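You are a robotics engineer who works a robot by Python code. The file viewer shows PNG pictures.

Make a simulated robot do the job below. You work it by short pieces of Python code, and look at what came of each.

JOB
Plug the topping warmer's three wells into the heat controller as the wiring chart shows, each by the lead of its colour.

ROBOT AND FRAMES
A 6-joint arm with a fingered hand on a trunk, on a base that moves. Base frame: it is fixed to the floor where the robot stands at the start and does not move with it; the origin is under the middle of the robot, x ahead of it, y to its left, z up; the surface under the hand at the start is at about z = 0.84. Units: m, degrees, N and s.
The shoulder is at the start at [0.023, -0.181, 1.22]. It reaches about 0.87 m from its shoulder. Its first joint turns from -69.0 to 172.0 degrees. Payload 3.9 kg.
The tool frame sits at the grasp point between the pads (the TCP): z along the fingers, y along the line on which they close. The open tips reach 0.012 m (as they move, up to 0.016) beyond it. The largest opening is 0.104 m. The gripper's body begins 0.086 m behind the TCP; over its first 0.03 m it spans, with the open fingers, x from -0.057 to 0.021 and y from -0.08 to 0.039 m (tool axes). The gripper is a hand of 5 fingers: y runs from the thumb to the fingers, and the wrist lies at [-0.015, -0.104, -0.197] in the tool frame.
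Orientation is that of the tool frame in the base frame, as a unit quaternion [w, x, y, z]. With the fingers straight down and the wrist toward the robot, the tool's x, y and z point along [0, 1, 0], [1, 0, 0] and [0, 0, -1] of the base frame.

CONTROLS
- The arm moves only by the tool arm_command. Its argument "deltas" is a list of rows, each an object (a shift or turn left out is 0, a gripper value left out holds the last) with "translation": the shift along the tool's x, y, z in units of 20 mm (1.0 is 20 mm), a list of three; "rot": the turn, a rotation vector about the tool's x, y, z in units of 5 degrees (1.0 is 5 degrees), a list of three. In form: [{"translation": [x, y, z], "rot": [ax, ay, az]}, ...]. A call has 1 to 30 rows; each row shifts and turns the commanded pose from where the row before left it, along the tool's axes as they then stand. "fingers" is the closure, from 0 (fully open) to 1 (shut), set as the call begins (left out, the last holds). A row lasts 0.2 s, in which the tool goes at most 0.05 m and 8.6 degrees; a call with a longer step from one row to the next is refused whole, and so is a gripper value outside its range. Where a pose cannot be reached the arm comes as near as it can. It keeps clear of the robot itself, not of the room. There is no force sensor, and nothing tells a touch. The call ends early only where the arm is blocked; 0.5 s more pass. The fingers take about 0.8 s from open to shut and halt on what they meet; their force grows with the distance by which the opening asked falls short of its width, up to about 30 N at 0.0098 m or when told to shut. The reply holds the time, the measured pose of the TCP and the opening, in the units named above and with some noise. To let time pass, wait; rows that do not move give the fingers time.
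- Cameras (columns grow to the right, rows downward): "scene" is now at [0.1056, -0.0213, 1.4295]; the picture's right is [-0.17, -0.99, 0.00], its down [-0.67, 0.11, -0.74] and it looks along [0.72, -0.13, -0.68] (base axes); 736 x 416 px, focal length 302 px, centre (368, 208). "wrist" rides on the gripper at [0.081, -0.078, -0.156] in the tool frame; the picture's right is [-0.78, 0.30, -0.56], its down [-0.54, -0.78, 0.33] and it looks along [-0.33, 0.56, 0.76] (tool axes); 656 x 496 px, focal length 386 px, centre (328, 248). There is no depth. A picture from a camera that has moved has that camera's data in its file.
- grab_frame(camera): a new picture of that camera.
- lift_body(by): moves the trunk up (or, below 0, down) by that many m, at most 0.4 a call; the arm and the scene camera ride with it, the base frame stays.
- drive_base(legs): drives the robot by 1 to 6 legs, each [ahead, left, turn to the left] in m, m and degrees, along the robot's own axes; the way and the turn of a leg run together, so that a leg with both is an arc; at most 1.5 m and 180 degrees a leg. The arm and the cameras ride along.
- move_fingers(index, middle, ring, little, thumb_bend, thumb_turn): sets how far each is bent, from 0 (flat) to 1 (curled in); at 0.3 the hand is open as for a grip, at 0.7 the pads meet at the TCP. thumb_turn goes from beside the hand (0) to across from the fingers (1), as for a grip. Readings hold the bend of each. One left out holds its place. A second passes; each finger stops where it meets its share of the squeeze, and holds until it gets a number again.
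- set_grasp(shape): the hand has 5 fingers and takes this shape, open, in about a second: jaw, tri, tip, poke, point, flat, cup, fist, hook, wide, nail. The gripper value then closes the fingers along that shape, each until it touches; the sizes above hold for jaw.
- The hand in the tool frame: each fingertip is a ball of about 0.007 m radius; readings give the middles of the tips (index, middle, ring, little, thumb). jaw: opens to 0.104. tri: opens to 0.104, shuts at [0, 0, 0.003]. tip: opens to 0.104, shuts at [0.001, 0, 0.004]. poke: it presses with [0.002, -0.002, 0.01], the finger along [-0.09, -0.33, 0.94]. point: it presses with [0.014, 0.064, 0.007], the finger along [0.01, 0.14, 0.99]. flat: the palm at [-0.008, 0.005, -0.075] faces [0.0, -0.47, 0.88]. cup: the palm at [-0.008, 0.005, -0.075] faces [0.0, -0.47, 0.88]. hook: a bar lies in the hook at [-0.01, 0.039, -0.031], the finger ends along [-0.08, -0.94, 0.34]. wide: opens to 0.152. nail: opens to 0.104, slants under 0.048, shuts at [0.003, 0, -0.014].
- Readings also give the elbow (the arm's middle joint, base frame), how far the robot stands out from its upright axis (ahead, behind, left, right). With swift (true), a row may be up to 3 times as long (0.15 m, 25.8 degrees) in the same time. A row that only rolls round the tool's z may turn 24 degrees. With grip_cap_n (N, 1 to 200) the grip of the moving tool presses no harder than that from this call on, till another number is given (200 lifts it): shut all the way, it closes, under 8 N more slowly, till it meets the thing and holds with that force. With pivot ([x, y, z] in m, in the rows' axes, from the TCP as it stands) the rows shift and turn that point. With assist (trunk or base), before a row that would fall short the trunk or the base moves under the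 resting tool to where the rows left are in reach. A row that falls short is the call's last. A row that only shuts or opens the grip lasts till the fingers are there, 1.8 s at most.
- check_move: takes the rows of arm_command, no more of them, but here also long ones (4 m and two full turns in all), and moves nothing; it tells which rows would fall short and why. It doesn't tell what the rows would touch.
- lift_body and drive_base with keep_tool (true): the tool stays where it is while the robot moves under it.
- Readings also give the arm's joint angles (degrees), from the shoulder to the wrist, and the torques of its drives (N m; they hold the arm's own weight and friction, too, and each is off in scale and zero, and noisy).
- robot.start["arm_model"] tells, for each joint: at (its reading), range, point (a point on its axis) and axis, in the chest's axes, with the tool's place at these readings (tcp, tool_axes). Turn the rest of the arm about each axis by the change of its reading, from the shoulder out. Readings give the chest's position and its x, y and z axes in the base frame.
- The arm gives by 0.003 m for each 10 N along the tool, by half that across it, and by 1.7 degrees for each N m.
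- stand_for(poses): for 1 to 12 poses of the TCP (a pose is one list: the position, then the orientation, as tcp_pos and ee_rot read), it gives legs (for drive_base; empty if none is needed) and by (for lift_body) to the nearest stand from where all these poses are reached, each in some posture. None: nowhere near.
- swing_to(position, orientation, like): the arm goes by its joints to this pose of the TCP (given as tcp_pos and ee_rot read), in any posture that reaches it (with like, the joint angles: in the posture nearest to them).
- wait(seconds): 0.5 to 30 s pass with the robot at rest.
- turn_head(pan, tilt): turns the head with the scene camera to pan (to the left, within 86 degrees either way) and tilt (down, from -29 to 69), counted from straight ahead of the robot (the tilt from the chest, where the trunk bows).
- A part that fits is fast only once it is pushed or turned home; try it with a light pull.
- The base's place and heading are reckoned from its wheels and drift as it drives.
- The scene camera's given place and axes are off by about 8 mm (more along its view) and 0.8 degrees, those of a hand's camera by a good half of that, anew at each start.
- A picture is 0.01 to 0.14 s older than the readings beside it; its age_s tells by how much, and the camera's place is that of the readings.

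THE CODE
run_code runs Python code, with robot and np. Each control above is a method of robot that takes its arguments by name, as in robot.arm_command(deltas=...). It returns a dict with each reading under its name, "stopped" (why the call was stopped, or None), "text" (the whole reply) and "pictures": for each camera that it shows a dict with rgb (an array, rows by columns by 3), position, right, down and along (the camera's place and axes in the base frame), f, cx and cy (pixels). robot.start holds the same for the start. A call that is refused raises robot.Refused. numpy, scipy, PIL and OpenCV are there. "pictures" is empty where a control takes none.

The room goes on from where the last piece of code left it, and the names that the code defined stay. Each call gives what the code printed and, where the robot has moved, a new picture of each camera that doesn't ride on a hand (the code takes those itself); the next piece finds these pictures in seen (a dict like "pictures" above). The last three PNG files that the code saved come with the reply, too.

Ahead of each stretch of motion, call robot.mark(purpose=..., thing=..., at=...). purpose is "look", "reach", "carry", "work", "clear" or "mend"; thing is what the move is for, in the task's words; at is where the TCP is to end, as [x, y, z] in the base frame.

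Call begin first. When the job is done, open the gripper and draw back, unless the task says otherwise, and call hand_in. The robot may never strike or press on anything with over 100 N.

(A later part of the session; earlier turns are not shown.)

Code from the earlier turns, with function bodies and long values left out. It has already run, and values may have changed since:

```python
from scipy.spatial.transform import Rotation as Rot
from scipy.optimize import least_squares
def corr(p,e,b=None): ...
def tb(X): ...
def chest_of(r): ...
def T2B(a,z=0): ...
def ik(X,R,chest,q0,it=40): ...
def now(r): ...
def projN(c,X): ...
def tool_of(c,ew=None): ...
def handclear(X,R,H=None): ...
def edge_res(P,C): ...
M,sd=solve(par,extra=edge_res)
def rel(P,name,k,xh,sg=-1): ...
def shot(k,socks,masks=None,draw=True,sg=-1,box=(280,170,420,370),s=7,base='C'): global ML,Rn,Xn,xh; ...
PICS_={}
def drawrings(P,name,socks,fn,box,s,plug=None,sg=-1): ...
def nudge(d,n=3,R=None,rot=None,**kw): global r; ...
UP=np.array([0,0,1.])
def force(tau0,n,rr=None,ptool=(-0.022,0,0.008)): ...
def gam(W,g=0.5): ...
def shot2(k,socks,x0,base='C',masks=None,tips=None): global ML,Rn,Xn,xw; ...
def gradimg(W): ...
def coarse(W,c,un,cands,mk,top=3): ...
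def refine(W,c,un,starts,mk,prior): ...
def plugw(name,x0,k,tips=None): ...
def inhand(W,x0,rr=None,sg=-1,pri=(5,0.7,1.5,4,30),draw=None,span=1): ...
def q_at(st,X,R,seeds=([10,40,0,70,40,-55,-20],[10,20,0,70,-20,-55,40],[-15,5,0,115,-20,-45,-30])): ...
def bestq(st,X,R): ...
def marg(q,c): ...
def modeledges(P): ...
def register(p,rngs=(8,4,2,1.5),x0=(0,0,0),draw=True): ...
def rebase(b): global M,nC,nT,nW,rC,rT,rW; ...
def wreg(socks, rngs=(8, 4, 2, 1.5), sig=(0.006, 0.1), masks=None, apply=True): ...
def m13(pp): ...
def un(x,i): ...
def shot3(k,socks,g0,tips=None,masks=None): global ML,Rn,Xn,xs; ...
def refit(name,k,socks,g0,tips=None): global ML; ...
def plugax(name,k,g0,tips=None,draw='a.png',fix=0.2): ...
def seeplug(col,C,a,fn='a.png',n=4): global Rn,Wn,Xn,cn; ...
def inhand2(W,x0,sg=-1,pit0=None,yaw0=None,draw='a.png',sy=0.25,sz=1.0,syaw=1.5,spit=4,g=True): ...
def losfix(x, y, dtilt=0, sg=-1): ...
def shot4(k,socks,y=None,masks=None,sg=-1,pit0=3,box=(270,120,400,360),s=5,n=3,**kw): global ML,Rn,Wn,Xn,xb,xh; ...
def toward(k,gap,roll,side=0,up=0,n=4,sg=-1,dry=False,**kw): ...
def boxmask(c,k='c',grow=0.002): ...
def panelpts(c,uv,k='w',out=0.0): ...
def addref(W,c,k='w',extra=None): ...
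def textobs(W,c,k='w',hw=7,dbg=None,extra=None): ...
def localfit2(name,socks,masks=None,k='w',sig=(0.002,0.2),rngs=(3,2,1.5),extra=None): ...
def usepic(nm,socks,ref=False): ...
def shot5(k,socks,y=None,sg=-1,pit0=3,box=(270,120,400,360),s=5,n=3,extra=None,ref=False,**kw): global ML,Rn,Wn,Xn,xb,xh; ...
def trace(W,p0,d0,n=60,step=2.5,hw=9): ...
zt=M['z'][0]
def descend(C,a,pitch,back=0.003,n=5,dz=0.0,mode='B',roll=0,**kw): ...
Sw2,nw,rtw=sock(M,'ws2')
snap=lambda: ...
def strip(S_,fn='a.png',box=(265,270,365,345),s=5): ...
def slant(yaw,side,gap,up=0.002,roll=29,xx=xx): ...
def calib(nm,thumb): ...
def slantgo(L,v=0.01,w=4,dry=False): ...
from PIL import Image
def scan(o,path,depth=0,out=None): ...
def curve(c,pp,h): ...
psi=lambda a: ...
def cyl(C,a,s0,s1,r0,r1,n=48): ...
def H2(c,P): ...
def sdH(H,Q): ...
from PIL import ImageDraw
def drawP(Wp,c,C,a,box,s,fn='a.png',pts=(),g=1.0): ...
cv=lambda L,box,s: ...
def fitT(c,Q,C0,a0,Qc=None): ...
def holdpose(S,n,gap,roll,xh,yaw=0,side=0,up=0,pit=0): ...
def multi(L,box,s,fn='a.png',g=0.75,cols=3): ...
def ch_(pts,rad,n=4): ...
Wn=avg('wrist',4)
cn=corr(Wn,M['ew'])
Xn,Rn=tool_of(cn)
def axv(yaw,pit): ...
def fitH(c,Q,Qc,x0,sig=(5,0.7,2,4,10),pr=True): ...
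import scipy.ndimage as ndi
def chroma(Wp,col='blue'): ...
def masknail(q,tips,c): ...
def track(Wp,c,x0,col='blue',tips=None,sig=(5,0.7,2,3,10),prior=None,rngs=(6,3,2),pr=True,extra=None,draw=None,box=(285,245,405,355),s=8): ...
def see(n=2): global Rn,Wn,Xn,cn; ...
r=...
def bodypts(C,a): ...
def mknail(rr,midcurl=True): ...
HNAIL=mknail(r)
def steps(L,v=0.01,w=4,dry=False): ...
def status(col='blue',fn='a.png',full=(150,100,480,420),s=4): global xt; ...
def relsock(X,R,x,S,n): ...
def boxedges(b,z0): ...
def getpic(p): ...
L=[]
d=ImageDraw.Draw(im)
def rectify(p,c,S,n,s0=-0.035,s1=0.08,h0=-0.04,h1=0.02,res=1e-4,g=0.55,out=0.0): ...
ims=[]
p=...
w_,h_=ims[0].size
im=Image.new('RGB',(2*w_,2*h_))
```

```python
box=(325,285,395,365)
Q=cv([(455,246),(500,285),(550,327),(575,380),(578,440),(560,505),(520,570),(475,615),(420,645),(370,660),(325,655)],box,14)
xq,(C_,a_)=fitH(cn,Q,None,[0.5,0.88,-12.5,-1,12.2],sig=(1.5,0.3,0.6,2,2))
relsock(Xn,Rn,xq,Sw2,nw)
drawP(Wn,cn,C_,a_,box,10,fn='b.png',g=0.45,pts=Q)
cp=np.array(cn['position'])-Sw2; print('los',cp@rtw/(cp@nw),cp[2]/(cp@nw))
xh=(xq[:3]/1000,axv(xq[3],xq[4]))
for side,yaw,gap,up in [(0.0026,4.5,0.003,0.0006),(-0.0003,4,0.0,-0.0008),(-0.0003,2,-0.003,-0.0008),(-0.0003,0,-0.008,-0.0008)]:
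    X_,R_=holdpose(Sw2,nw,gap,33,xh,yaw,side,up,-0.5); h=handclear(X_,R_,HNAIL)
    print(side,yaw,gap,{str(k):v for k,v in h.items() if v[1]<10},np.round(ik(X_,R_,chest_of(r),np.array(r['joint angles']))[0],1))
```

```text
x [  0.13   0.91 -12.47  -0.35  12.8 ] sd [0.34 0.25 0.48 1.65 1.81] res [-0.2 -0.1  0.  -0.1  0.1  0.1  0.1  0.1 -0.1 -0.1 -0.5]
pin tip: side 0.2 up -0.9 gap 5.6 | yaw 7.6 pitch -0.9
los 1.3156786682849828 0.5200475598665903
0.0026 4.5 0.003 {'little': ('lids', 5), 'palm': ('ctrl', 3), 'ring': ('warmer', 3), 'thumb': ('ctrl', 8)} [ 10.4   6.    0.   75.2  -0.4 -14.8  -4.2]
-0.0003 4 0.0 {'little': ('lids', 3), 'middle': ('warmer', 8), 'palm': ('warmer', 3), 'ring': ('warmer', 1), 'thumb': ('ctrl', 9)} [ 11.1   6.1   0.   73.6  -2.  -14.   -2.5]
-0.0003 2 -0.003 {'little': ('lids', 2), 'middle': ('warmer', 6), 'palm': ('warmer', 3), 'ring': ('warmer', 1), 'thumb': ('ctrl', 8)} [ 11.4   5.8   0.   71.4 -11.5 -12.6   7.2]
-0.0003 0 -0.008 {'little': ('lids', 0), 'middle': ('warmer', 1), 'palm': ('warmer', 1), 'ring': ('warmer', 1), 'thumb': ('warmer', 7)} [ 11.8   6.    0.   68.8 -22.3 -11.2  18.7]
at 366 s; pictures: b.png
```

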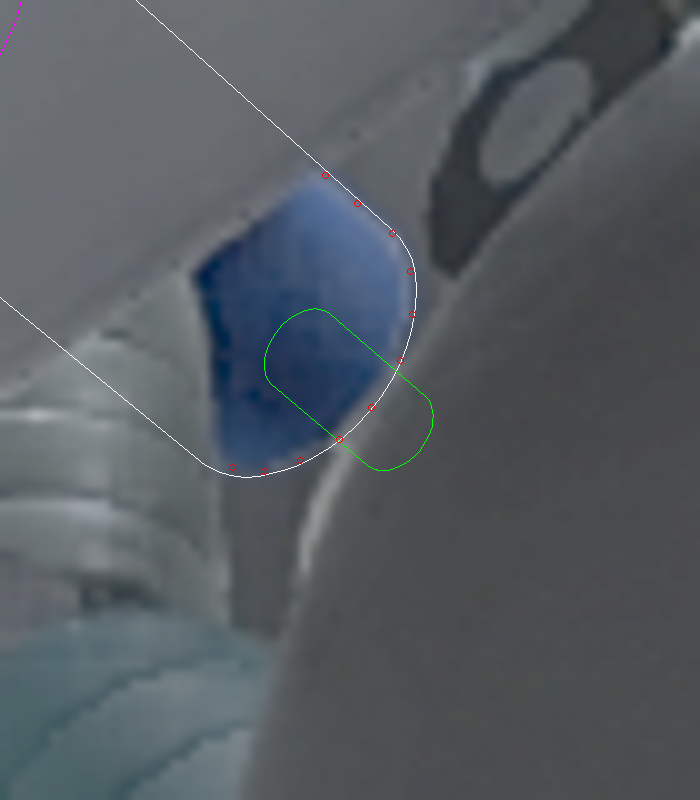

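```python
def edgeline(p,c,A,B,n=40,rng=7,sign=0,sig=0.8):
    lum=ndi.gaussian_filter(p['rgb'].astype(float).mean(-1),sig); t=np.linspace(0,1,n)[:,None]; q=projN(c,A*(1-t)+B*t)
    d=q[-1]-q[0]; d/=np.linalg.norm(d); nr=np.array([d[1],-d[0]]); ss=np.arange(-rng,rng+.01,0.2); out=[]
    for u in q:
        if not(8<u[0]<648 and 8<u[1]<488): continue
        v=np.mean([ndi.map_coordinates(lum,(u+o*d+ss[:,None]*nr).T[::-1],order=3) for o in (-1.5,0,1.5)],0); g=np.gradient(v)
        g=np.abs(g) if sign==0 else g*sign; j=g.argmax()
        if 0<j<len(ss)-1 and g[j]>0.5: out.append(u+ss[j]*nr)
    return np.array(out)
pp_=lambda s,h,g=0: Sw2+rtw*s+UP*h+nw*g
Vc=T2B((0.3665,0.191),zt)
spec={'N1':dict(L1=(-0.029,0.018),L2=(0.032,0.058),L3=(0.006,0.036)),
      'S24':dict(L1=(-0.027,-0.002),L2=(0.034,0.058),L3=(0.055,0.072)),
      'S27':dict(L1=(0.008,0.038),L2=(-0.03,0.045),L3=(0.045,0.085)),
      'S26':dict(L2=(-0.03,0.03),L3=(0.06,0.085)),
      'S29':dict(L1=(-0.027,0.01),L3=(0.03,0.085)),
      'S23':dict(L3=(0.05,0.085))}
OB={}; ims=[]
for k,sp in spec.items():
    p=getpic(PICS_[k]); c=corr(p,M['ew']); o={}
    if 'L1' in sp: o['L1']=edgeline(p,c,pp_(0.0625,sp['L1'][0]),pp_(0.0625,sp['L1'][1]),rng=5)
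    if 'L2' in sp: o['L2']=edgeline(p,c,pp_(sp['L2'][0],-0.031),pp_(sp['L2'][1],-0.031),rng=3,sign=0)
    if 'L3' in sp: o['L3']=edgeline(p,c,Vc+UP*sp['L3'][0],Vc+UP*sp['L3'][1],rng=12)
    OB[k]=o
    I=Image.fromarray((255*(p['rgb']/255.)**0.6).astype(np.uint8)).crop((160,196,460,496)).resize((600,600),Image.BICUBIC); d=ImageDraw.Draw(I)
    for L_,colr in (('L1','red'),('L2','yellow'),('L3','lime')):
        for u,v in o.get(L_,[]): d.ellipse(((u-159.5)*2-1,(v-195.5)*2-1,(u-159.5)*2+1,(v-195.5)*2+1),fill=colr)
    d.text((4,4),k,fill='red'); ims.append(I)
im=Image.new('RGB',(1800,1200))
for i,I in enumerate(ims): im.paste(I,((i%3)*600,(i//3)*600))
im.save('a.png')
```

```text
at 366 s; pictures: a.png
```

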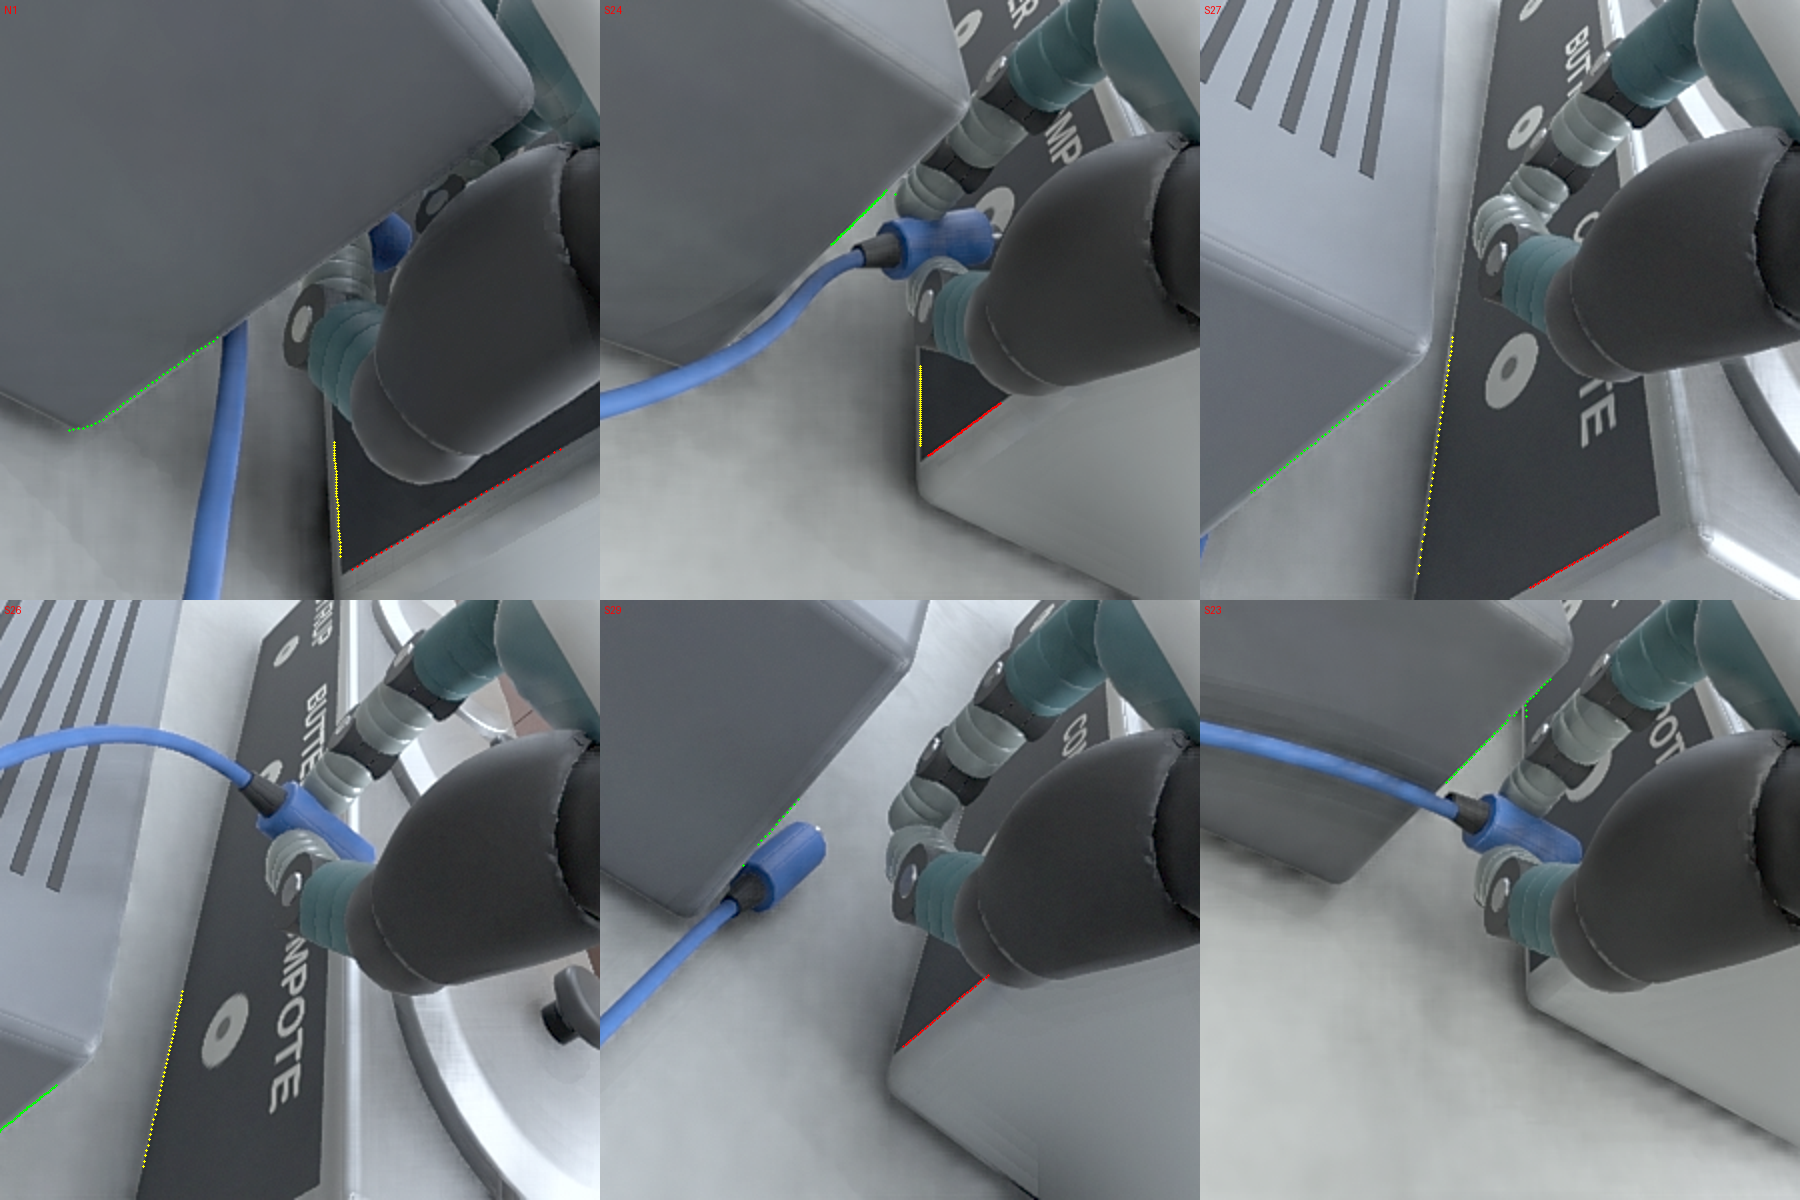

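```python
ringobs={'S27':(1.75,0.0),'S24':(1.5,1.5),'S26':(2.4,1.5)}
keys=list(OB.keys()); CAM={k:corr(getpic(PICS_[k]),M['ew']) for k in keys}
RUV={k:projN(CAM[k],pp_(v[0]/1000,v[1]/1000)[None])[0] for k,v in ringobs.items()}
def movecam(c,e):
    Rr=Rot.from_rotvec(np.radians(e[3:6])).as_matrix(); c2=dict(c)
    c2['position']=np.array(c['position'])+(rtw*e[0]+UP*e[1]+nw*e[2])/1000
    for k in ('right','down','along'): c2[k]=Rr@np.array(c[k])
    return c2
def linres(c,A,B,Q):
    q=projN(c,np.array([A,B])); d=q[1]-q[0]; d/=np.linalg.norm(d); return (Q-q[0])@np.array([d[1],-d[0]])
def obsres(c,o,g):
    s,u,gp,eR,eB,vr,vd,rho=g[:8]; out=[]
    P=lambda a,b:pp_((s+a)/1000,(u+b)/1000,gp/1000)
    for L_,Q in o.items():
        if len(Q)<3: continue
        if L_=='L1': e=linres(c,P(eR,-30),P(eR,30),Q)
        elif L_=='L2': e=linres(c,P(-30,eB),P(60,eB),Q)
        else:
            V=T2B((0.3635+vr/1000,0.188+vd/1000),zt); v=V-np.array(c['position']); v[2]=0; D=np.linalg.norm(v); v/=D
            T=V+np.cross(v,UP)*rho/1000; e=linres(c,T+UP*0.01,T+UP*0.08,Q)
        out.append(e/0.4*np.sqrt(4/len(Q)))
    return np.concatenate(out)
if len(OB['N1']['L3'])>30: OB['N1']['L3']=OB['N1']['L3'][9:]
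def fB(z):
    g=z[:8]; out=[(g-[0,0,0,61.6,-31.3,0,0,3])/np.array([3,3,3,1,1,5,5,1.5])]
    for i,k in enumerate(keys):
        e=z[8+6*i:14+6*i]; c=movecam(CAM[k],e); out.append(obsres(c,OB[k],g)); out.append(e/np.array([0.9,0.9,0.9,0.15,0.15,0.15]))
        if k in RUV: out.append((projN(c,pp_(g[0]/1000,g[1]/1000,g[2]/1000+0.0004)[None])[0]-RUV[k])/0.3)
    return np.concatenate(out)
z0=np.r_[[0,0,0,61.6,-31.3,0,0,3],np.zeros(6*len(keys))]+1e-3
SB=least_squares(fB,z0,loss='soft_l1'); z=SB.x; cov=np.linalg.inv(SB.jac.T@SB.jac)
print('globals',np.round(z[:8],2),np.round(np.sqrt(np.diag(cov))[:8],2))
for i,k in enumerate(keys): print(k,np.round(z[8+6*i:14+6*i],2))
GB=z[:8].copy()
def pinrel(c0,e,x):
    c=movecam(c0,e); X,R=tool_of(c); return relsock(X,R,x,pp_(*(GB[:3]/1000)),nw)
pinrel(CAM['N1'],z[8:14],xq); print('cost',SB.cost,len(SB.fun))
```

```text
globals [  1.3    0.52  -0.52  61.37 -32.07  -2.91   5.43   2.97] [1.31 1.03 0.9  0.53 0.32 1.27 1.58 1.47]
N1 [ 0.4  -0.19 -1.51  0.06  0.04 -0.04]
S24 [ 0.74  0.05  1.03  0.12  0.02 -0.07]
S27 [-0.41  0.18 -0.2  -0.05  0.04  0.01]
S26 [-0.19 -0.08  0.33 -0.03 -0.01  0.01]
S29 [-0.43 -0.    0.14 -0.02  0.01  0.02]
S23 [-0.    0.    0.    0.04  0.05  0.  ]
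pin tip: side -0.6 up -1.6 gap 4.4 | yaw 7.6 pitch -0.8
cost 17.30868633048378 565
at 366 s; pictures: none, as the robot has not moved
```

```python
SOCKW2=pp_(*(GB[:3]/1000))
def tipnudge(ds,du,df,dyaw=0,dpit=0,n=3,x=None,nrm=None,**kw):
    x=xq if x is None else x; nrm=nw if nrm is None else nrm; rt_=np.cross(-nrm,UP)
    X,R=now(r); off=R@(x[:3]/1000+axv(x[3],x[4])*0.02175); rv=UP*dyaw+rt_*dpit; Rr=Rot.from_rotvec(np.radians(rv)).as_matrix()
    d=(rt_*ds+UP*du-nrm*df)/1000+off-Rr@off
    if np.linalg.norm(rv)>0: nudge(d,n=n,rot=rv,**kw)
    else: nudge(d,n=n,**kw)
def locW2(n=4,name=None,fit=True):
    global xq,eN
    see(n)
    if name: PICS_[name]=Wn
    c=cn; o={'L1':edgeline(Wn,c,pp_(0.0625,-0.029),pp_(0.0625,0.016),rng=5),'L2':edgeline(Wn,c,pp_(0.034,-0.0315),pp_(0.058,-0.0315),rng=3),'L3':edgeline(Wn,c,Vc+UP*0.013,Vc+UP*0.034,rng=12)}
    S_=least_squares(lambda e:np.r_[obsres(movecam(c,e),o,GB),(e-[0.2,0,-0.7,0.05,0.03,-0.03])/np.array([0.9,0.9,0.9,0.1,0.1,0.1])],np.zeros(6)+1e-3,loss='soft_l1'); eN=S_.x
    print('cam corr',np.round(eN,2),'cost',round(S_.cost,1))
    L3=o['L3']; dl=L3[-1]-L3[0]; dl/=np.linalg.norm(dl); nr=np.array([-dl[1],dl[0]]); nr*=np.sign(nr[1]); p0=np.median(L3,0)
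    if fit:
        try: xq=track(Wn,cn,xq,tips=r['fingertips'],prior=[0.3,0.9,-12.5,-0.5,12.5],sig=(1.5,0.3,0.6,2,2),extra=lambda p:(p-p0)@nr<3,rngs=(3,2))
        except Exception as e: print('track failed',e)
    pinrel(c,eN,xq)
    c2=movecam(c,eN); X,R=tool_of(c2); box=(315,275,405,365); s=11
    drawP(Wn,cn,Xn+Rn@(xq[:3]/1000),Rn@axv(xq[3],xq[4]),box,s,fn='a.png',g=0.45)
    im=Image.open('a.png'); d=ImageDraw.Draw(im); t=np.linspace(0,2*np.pi,60)[:,None]
    for rad in (0.0113,0.0031):
        q=projN(c2,SOCKW2+nw*0.0004+rad*(np.cos(t)*rtw+np.sin(t)*UP)); d.line([((u-box[0]+.5)*s,(v-box[1]+.5)*s) for u,v in q],fill='red')
    im.save('a.png')
    print(r['time_s'],'tips',r['fingertips'][0],r['fingertips'][4],'spare',r['fingertips'][1:4],'tau',r['joint torques'])
robot.mark(purpose='work',thing='blue plug into COMPOTE',at=list(map(float,holdpose(SOCKW2,nw,-0.002,33,xh,4,0,0,-0.5)[0])))
tipnudge(1.9,2.1,2.0,dyaw=-2.5,n=5)
locW2(name='N2')
```

```text
367.0 None 0.0084 [9.66, 2.09, 0.2, 5.2, -0.91, 1.19, 0.06] [0.0032, 0.0126, -0.012] [0.0033, -0.0097, -0.0136] []
cam corr [-0.28 -1.1  -0.51  0.03 -0.02  0.  ] cost 13.5
x [  0.43   0.92 -12.52  -0.06  12.23] n 12 rms 0.22 dir 39.9 len 48.2
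pin tip: side 1.2 up 1.0 gap 4.2 | yaw 5.2 pitch -0.1
367.0 tips [0.0032, 0.0126, -0.012] [0.0033, -0.0097, -0.0136] spare [[-0.0096, -0.0032, -0.0599], [-0.0321, 0.0931, -0.0208], [-0.0518, 0.0724, -0.034]] tau [9.66, 2.09, 0.2, 5.2, -0.91, 1.19, 0.06]
at 367 s; pictures: scene, a.png
```

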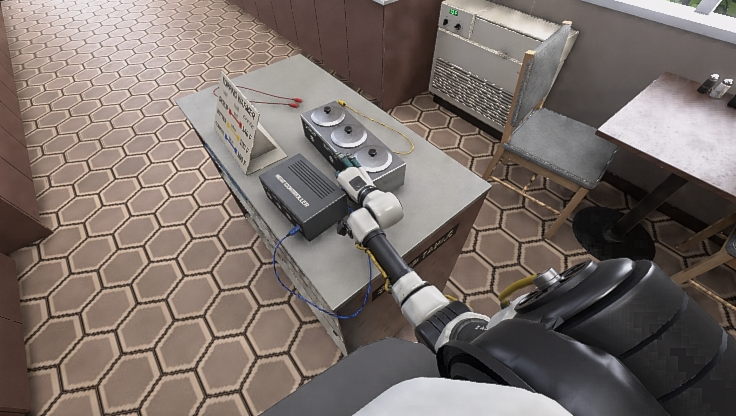

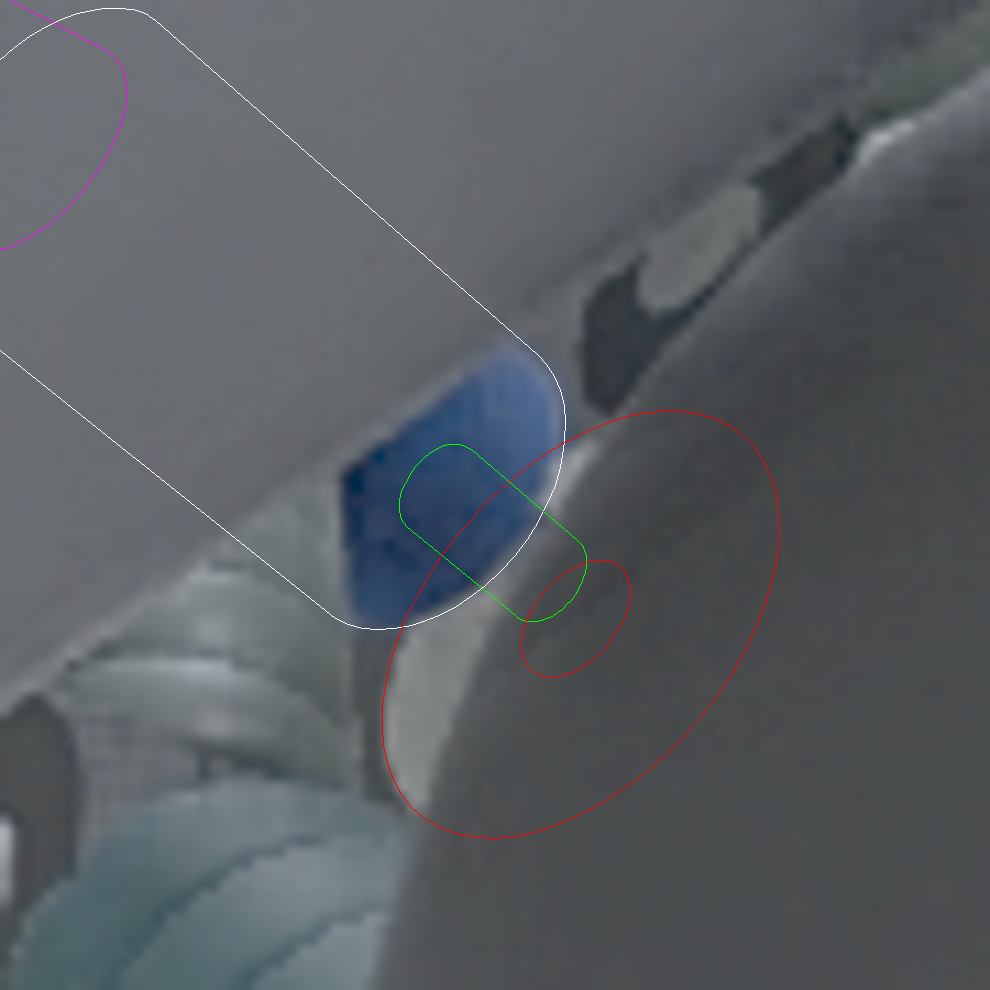

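```python
tau0=np.array(r['joint torques'])
tipnudge(-1.2,-0.9,4.3,n=5)
locW2(name='N3')
```

```text
368.2 None 0.0084 [10.42, 4.5, 0.25, 5.31, -1.04, 1.17, -0.01] [0.0032, 0.0126, -0.012] [0.0033, -0.0097, -0.0136] []
cam corr [ 0.13  0.25  0.5   0.    0.01 -0.04] cost 9.0
x [  0.67   0.82 -12.27  -0.91  12.85] n 15 rms 0.12 dir 41.1 len 48.2
pin tip: side 1.5 up 0.5 gap 2.1 | yaw 4.8 pitch -1.0
368.2 tips [0.0032, 0.0126, -0.012] [0.0033, -0.0097, -0.0136] spare [[-0.0096, -0.0032, -0.0599], [-0.0321, 0.0931, -0.0208], [-0.0518, 0.0724, -0.034]] tau [10.42, 4.5, 0.25, 5.31, -1.04, 1.17, -0.01]
at 368 s; pictures: scene, a.png
```

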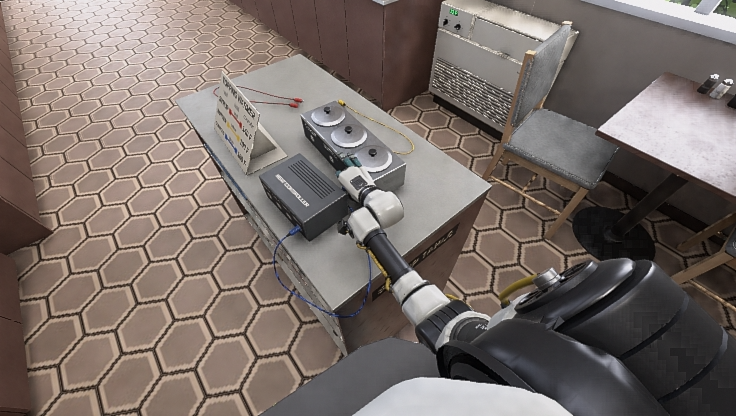

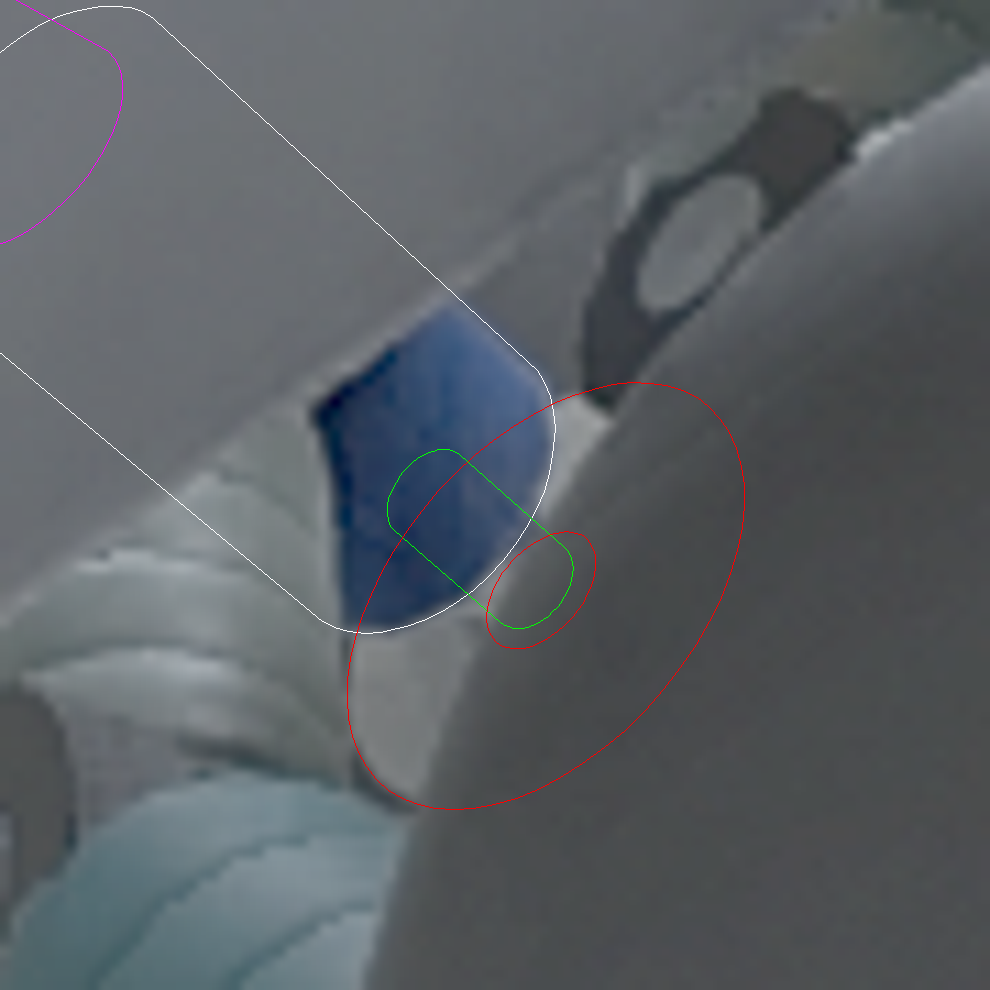

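```python
tipnudge(-1.3,-0.4,3.2,dyaw=-0.8,n=4)
locW2(name='N4')
```

```text
369.2 None 0.0084 [10.52, 6.1, 0.13, 5.19, -1.24, 1.04, -0.07] [0.0032, 0.0126, -0.012] [0.004, -0.0105, -0.0137] []
cam corr [ 0.35  0.22 -0.41  0.04  0.03 -0.04] cost 0.8
x [  0.72   0.69 -11.85  -1.42  12.99] n 17 rms 0.35 dir 41.7 len 48.3
pin tip: side -0.2 up -0.1 gap -0.8 | yaw 3.9 pitch -1.4
369.2 tips [0.0032, 0.0126, -0.012] [0.004, -0.0105, -0.0137] spare [[-0.0096, -0.0032, -0.0599], [-0.0321, 0.0931, -0.0208], [-0.0518, 0.0724, -0.034]] tau [10.52, 6.1, 0.13, 5.19, -1.24, 1.04, -0.07]
at 369 s; pictures: scene, a.png
```

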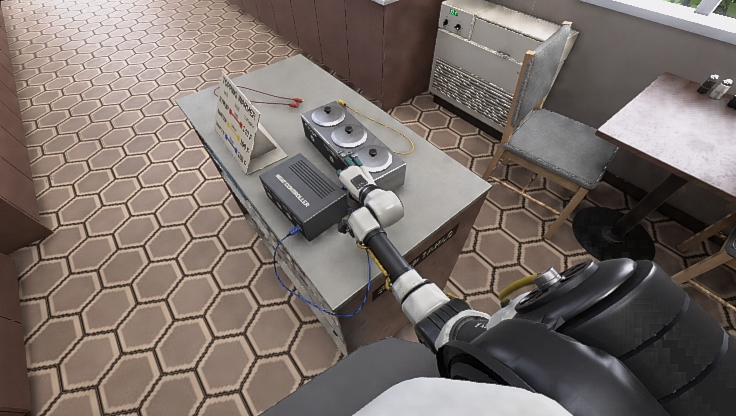

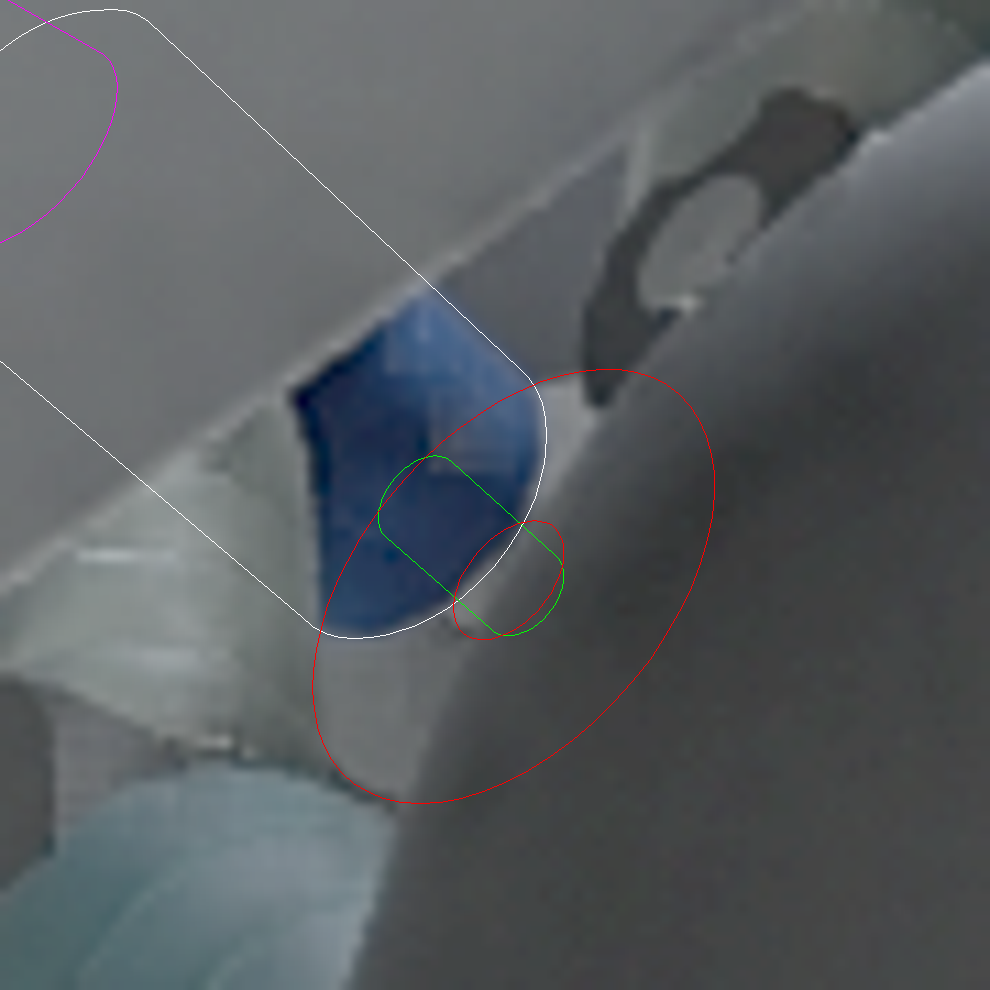

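```python
tau1=np.array(r['joint torques'])
tipnudge(0,0.2,4.5,dyaw=-1.2,n=5)
locW2(name='N5')
print(force(tau0,nw))
```

```text
370.6 None 0.0084 [9.49, 9.29, 0.24, 4.84, -1.56, 0.59, -0.22] [0.0031, 0.0132, -0.0127] [0.005, -0.0102, -0.0134] []
cam corr [ 0.71 -0.28 -0.34  0.05  0.02 -0.05] cost 4.8
x [  1.2    0.7  -11.54  -2.08  13.54] n 16 rms 0.28 dir 42.7 len 48.3
pin tip: side -1.0 up -0.2 gap -3.4 | yaw 2.1 pitch -2.1
370.6 tips [0.0031, 0.0132, -0.0127] [0.005, -0.0102, -0.0134] spare [[-0.0096, -0.0032, -0.0599], [-0.0321, 0.0931, -0.0208], [-0.0518, 0.0724, -0.034]] tau [9.49, 9.29, 0.24, 4.84, -1.56, 0.59, -0.22]
hand pushes: in 9.0 right 2.6 up 0.3 N sd [1.1 2.6 1.3]
None
at 371 s; pictures: scene, a.png
```

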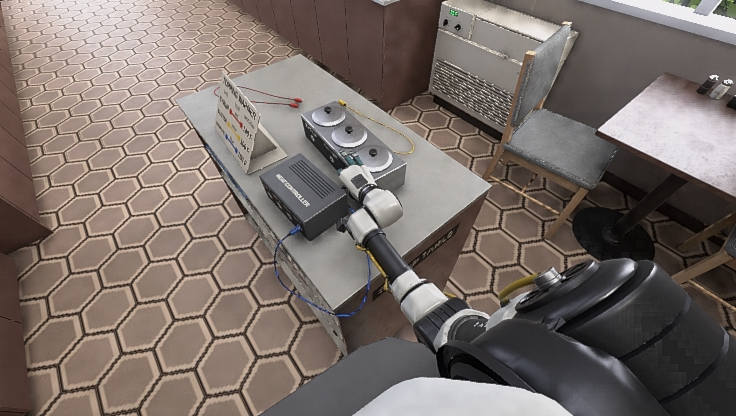

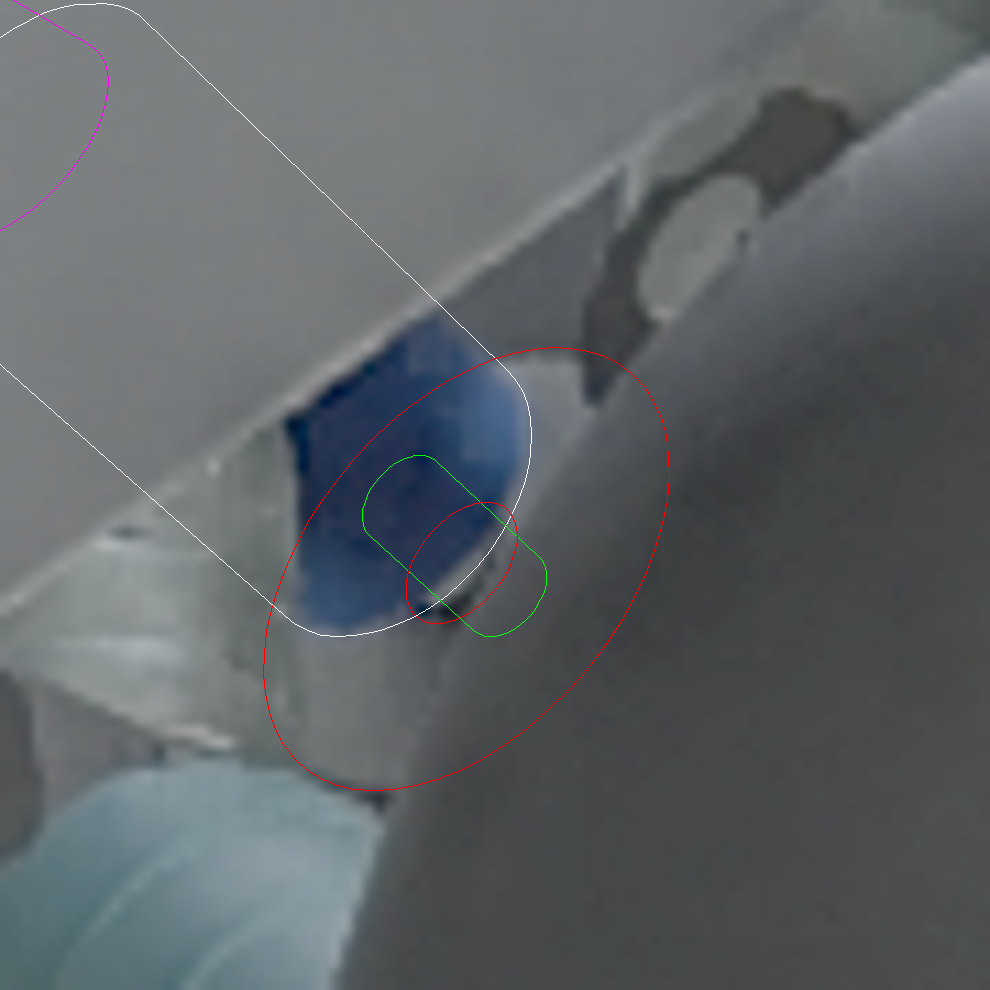

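```python
tipnudge(0.3,0.3,5.0,dyaw=-0.5,n=5)
locW2(name='N6')
force(tau0,nw)
```

```text
371.7 None 0.0088 [10.26, 9.97, 0.26, 4.8, -1.85, 0.84, -0.18] [0.0031, 0.0132, -0.0127] [0.0062, -0.0095, -0.0145] []
cam corr [ 1.02  0.56  0.33  0.03  0.02 -0.07] cost 3.6
x [  3.23   0.75 -11.83  -4.19  15.4 ] n 16 rms 0.14 dir 46.0 len 48.6
pin tip: side -0.5 up 1.5 gap -5.7 | yaw 0.8 pitch -4.8
371.7 tips [0.0031, 0.0132, -0.0127] [0.0062, -0.0095, -0.0145] spare [[-0.0096, -0.0032, -0.0599], [-0.0321, 0.0931, -0.0208], [-0.0518, 0.0724, -0.034]] tau [10.26, 9.97, 0.26, 4.8, -1.85, 0.84, -0.18]
hand pushes: in 10.2 right 1.1 up 0.8 N sd [1.2 2.6 1.3]
at 372 s; pictures: scene, a.png
```

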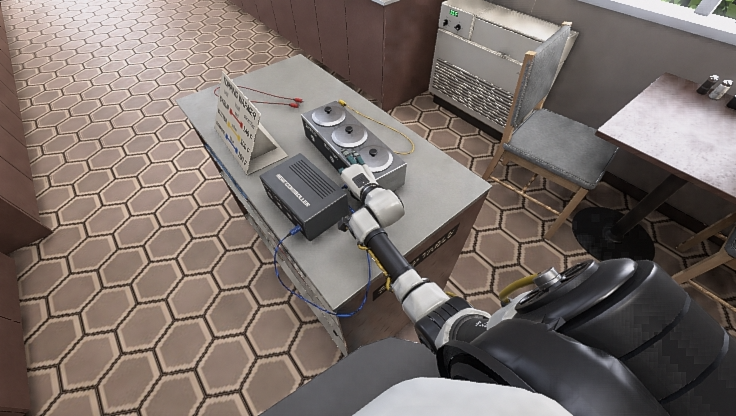

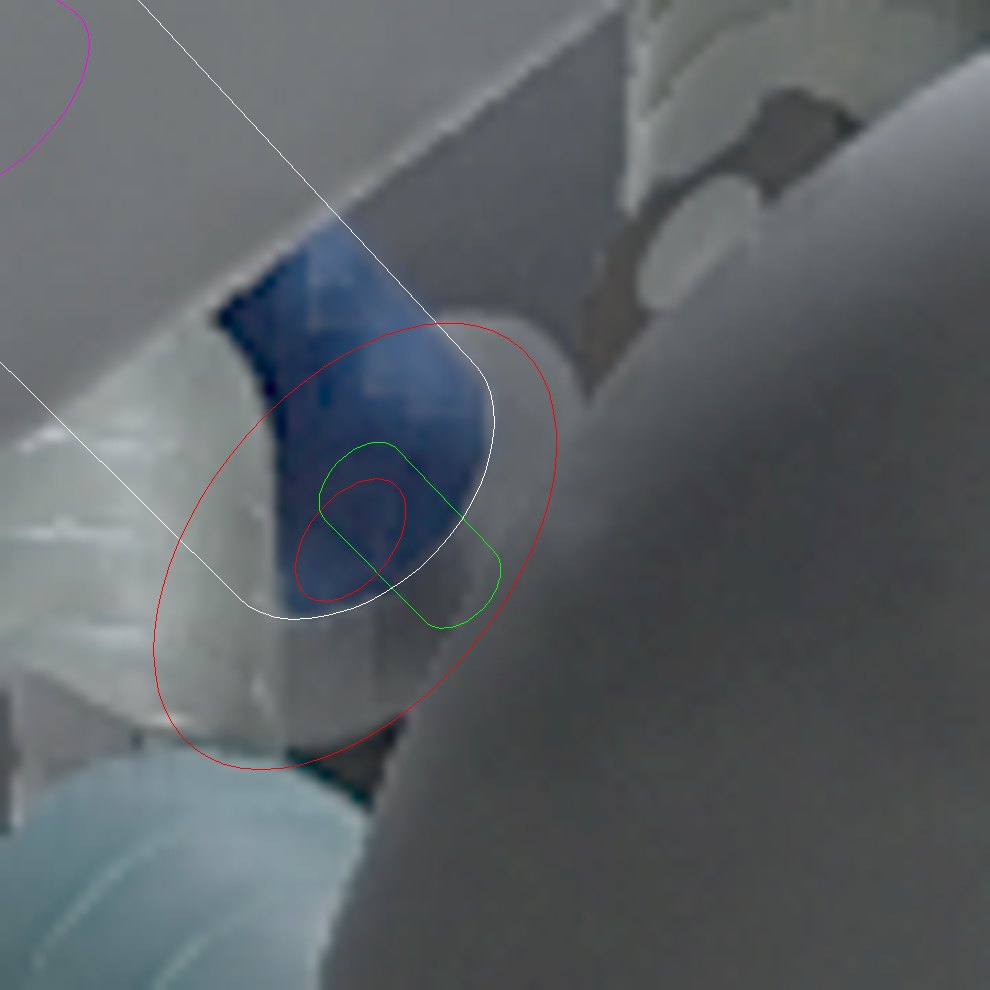

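```python
see(8); PICS_['N6']=Wn
Image.fromarray((255*(Wn['rgb']/255.)**0.55).astype(np.uint8)).crop((180,200,500,496)).resize((1280,1184),Image.BICUBIC).save('b.png')
a=Wn['rgb'][290:355,325:380].astype(float); a=np.clip((a-10)/70,0,1)**0.7*255
Image.fromarray(a.astype(np.uint8)).resize((55*18,65*18),Image.BICUBIC).save('a.png')
```

```text
at 372 s; pictures: b.png, a.png
```

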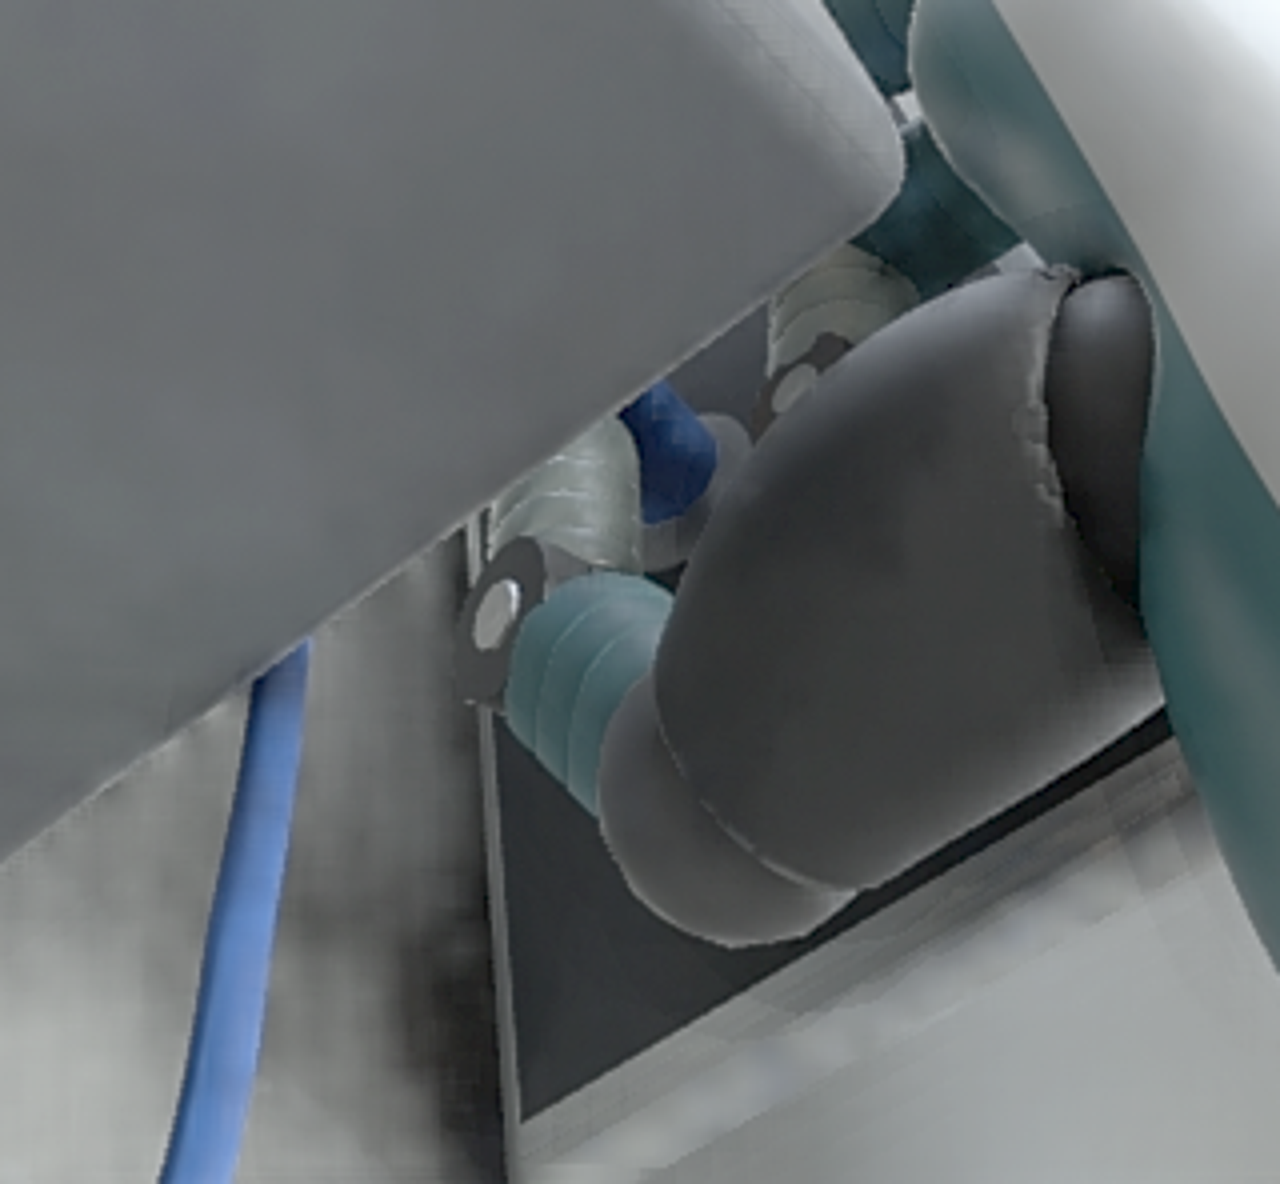

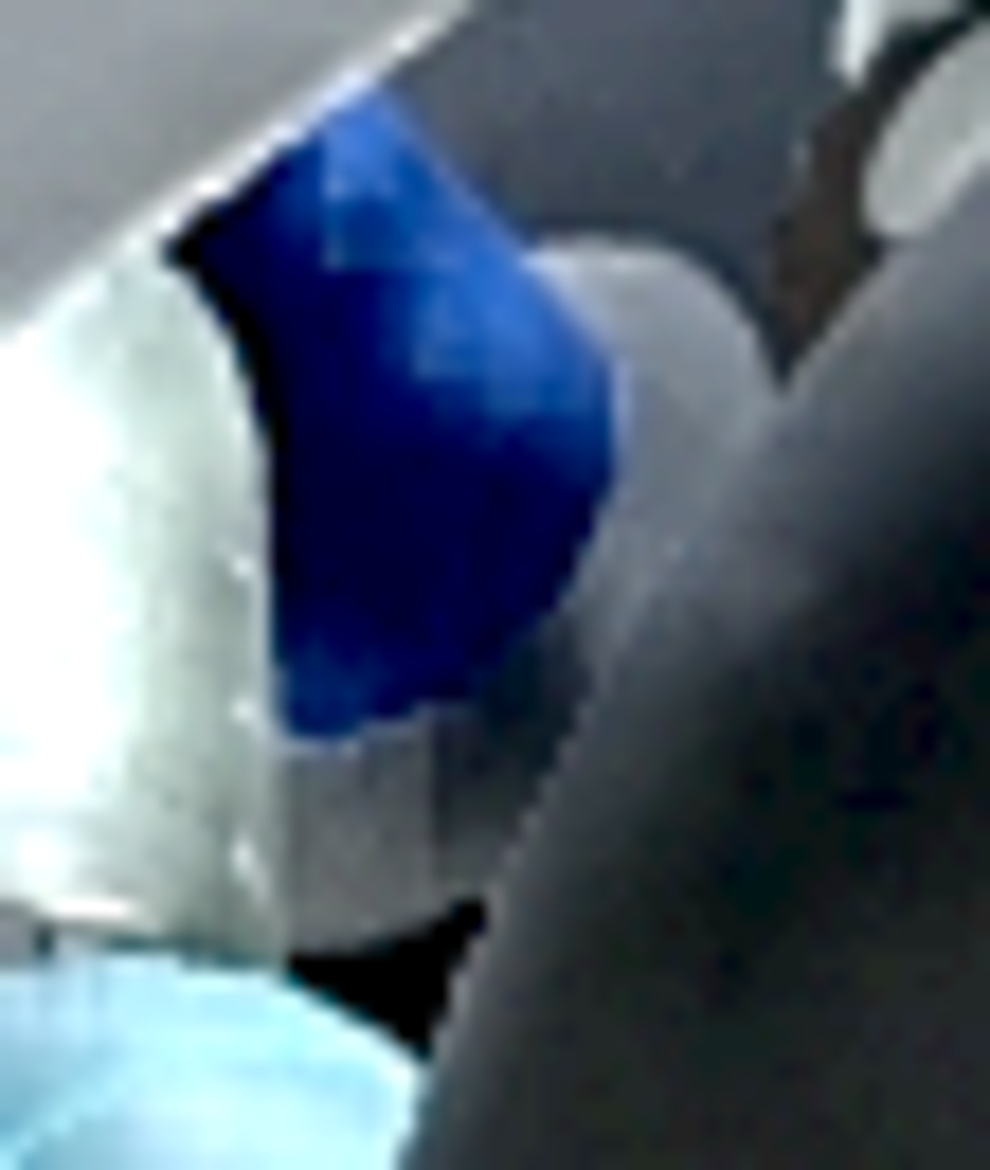

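```python
def standoff(c,Qr,Qp,S,n,rr=0.0113,Qc=None,box=None,s=12,Wp=None,sigt=2.0):
    rt_=np.cross(-n,UP); t=np.linspace(0,2*np.pi,90,endpoint=False)[:,None]
    def geo(z):
        S1=S+(rt_*z[0]+UP*z[1]+n*z[2])/1000; ring_=S1+n*0.0004+(rr+z[8]/1000)*(np.cos(t)*rt_+np.sin(t)*UP)
        a=-n+np.radians(z[4])*rt_+np.radians(z[5])*UP; a/=np.linalg.norm(a)
        return ring_,S1+(rt_*z[6]+UP*z[7])/1000-a*(0.01375+z[3]/1000),a
    def f(z):
        ring_,C,a=geo(z); o=[sdH(H2(c,ring_),Qr)/0.4,(sdH(H2(c,bodypts(C,a)),Qp)+0.1)/0.4]
        if Qc is not None: o.append(sdH(H2(c,cyl(C,a,-0.0235,-0.01375,0.0029,0.0048)),Qc)/0.6)
        return np.r_[np.concatenate(o),z[:3]/2,z[4:6]/sigt,z[6:8]/0.25,z[8]/0.15]
    S_=least_squares(f,np.r_[0,0,0,3,0,0,0,0,0.]+1e-3,loss='soft_l1'); z=S_.x; sd=np.sqrt(np.diag(np.linalg.inv(S_.jac.T@S_.jac)))
    print('OFF PANEL %.1f +- %.1f mm'%(z[3],sd[3]),np.round(z,2),'cost',round(S_.cost,1))
    ring_,C,a=geo(z); X,R=tool_of(c); print('plug in tool',np.round(R.T@(C-X)*1000,1),np.round(R.T@a,3))
    if box is not None:
        drawP(Wp,c,C,a,box,s,fn='a.png',pts=np.vstack([Qr,Qp]),g=0.45); im=Image.open('a.png'); d=ImageDraw.Draw(im); q=projN(c,ring_)
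        d.line([((u-box[0]+.5)*s,(v-box[1]+.5)*s) for u,v in np.vstack([q,q[:1]])],fill='red'); im.save('a.png')
    return z
box=(325,290,380,355)
Qr=cv([(545,243),(600,236),(660,244),(715,280),(750,325),(775,385),(300,958),(370,945),(430,922),(475,900)],box,18)
Qp=cv([(400,100),(470,185),(530,255),(590,325),(618,380),(620,450),(600,525),(560,610),(490,680),(420,712),(350,737),(300,740)],box,18)
z=standoff(cn,Qr,Qp,SOCKW2,nw,box=(305,270,395,360),Wp=Wn,s=10)
print({str(k):v for k,v in handclear(Xn,Rn,mknail(r)).items()})
```

```text
OFF PANEL 2.6 +- 0.4 mm [-1.11  0.95 -0.25  2.64 -0.08 -6.92 -0.05  0.25 -0.14] cost 5.4
plug in tool [  3.3   0.8 -12.3] [-0.953 -0.102  0.286]
{'camera': ('ctrl', 50), 'flange': ('warmer', 28), 'index': ('warmer', 9), 'little': ('lids', 4), 'middle': ('warmer', -1), 'palm': ('warmer', 5), 'ring': ('warmer', 6), 'thumb': ('warmer', 4)}
at 372 s; pictures: a.png
```

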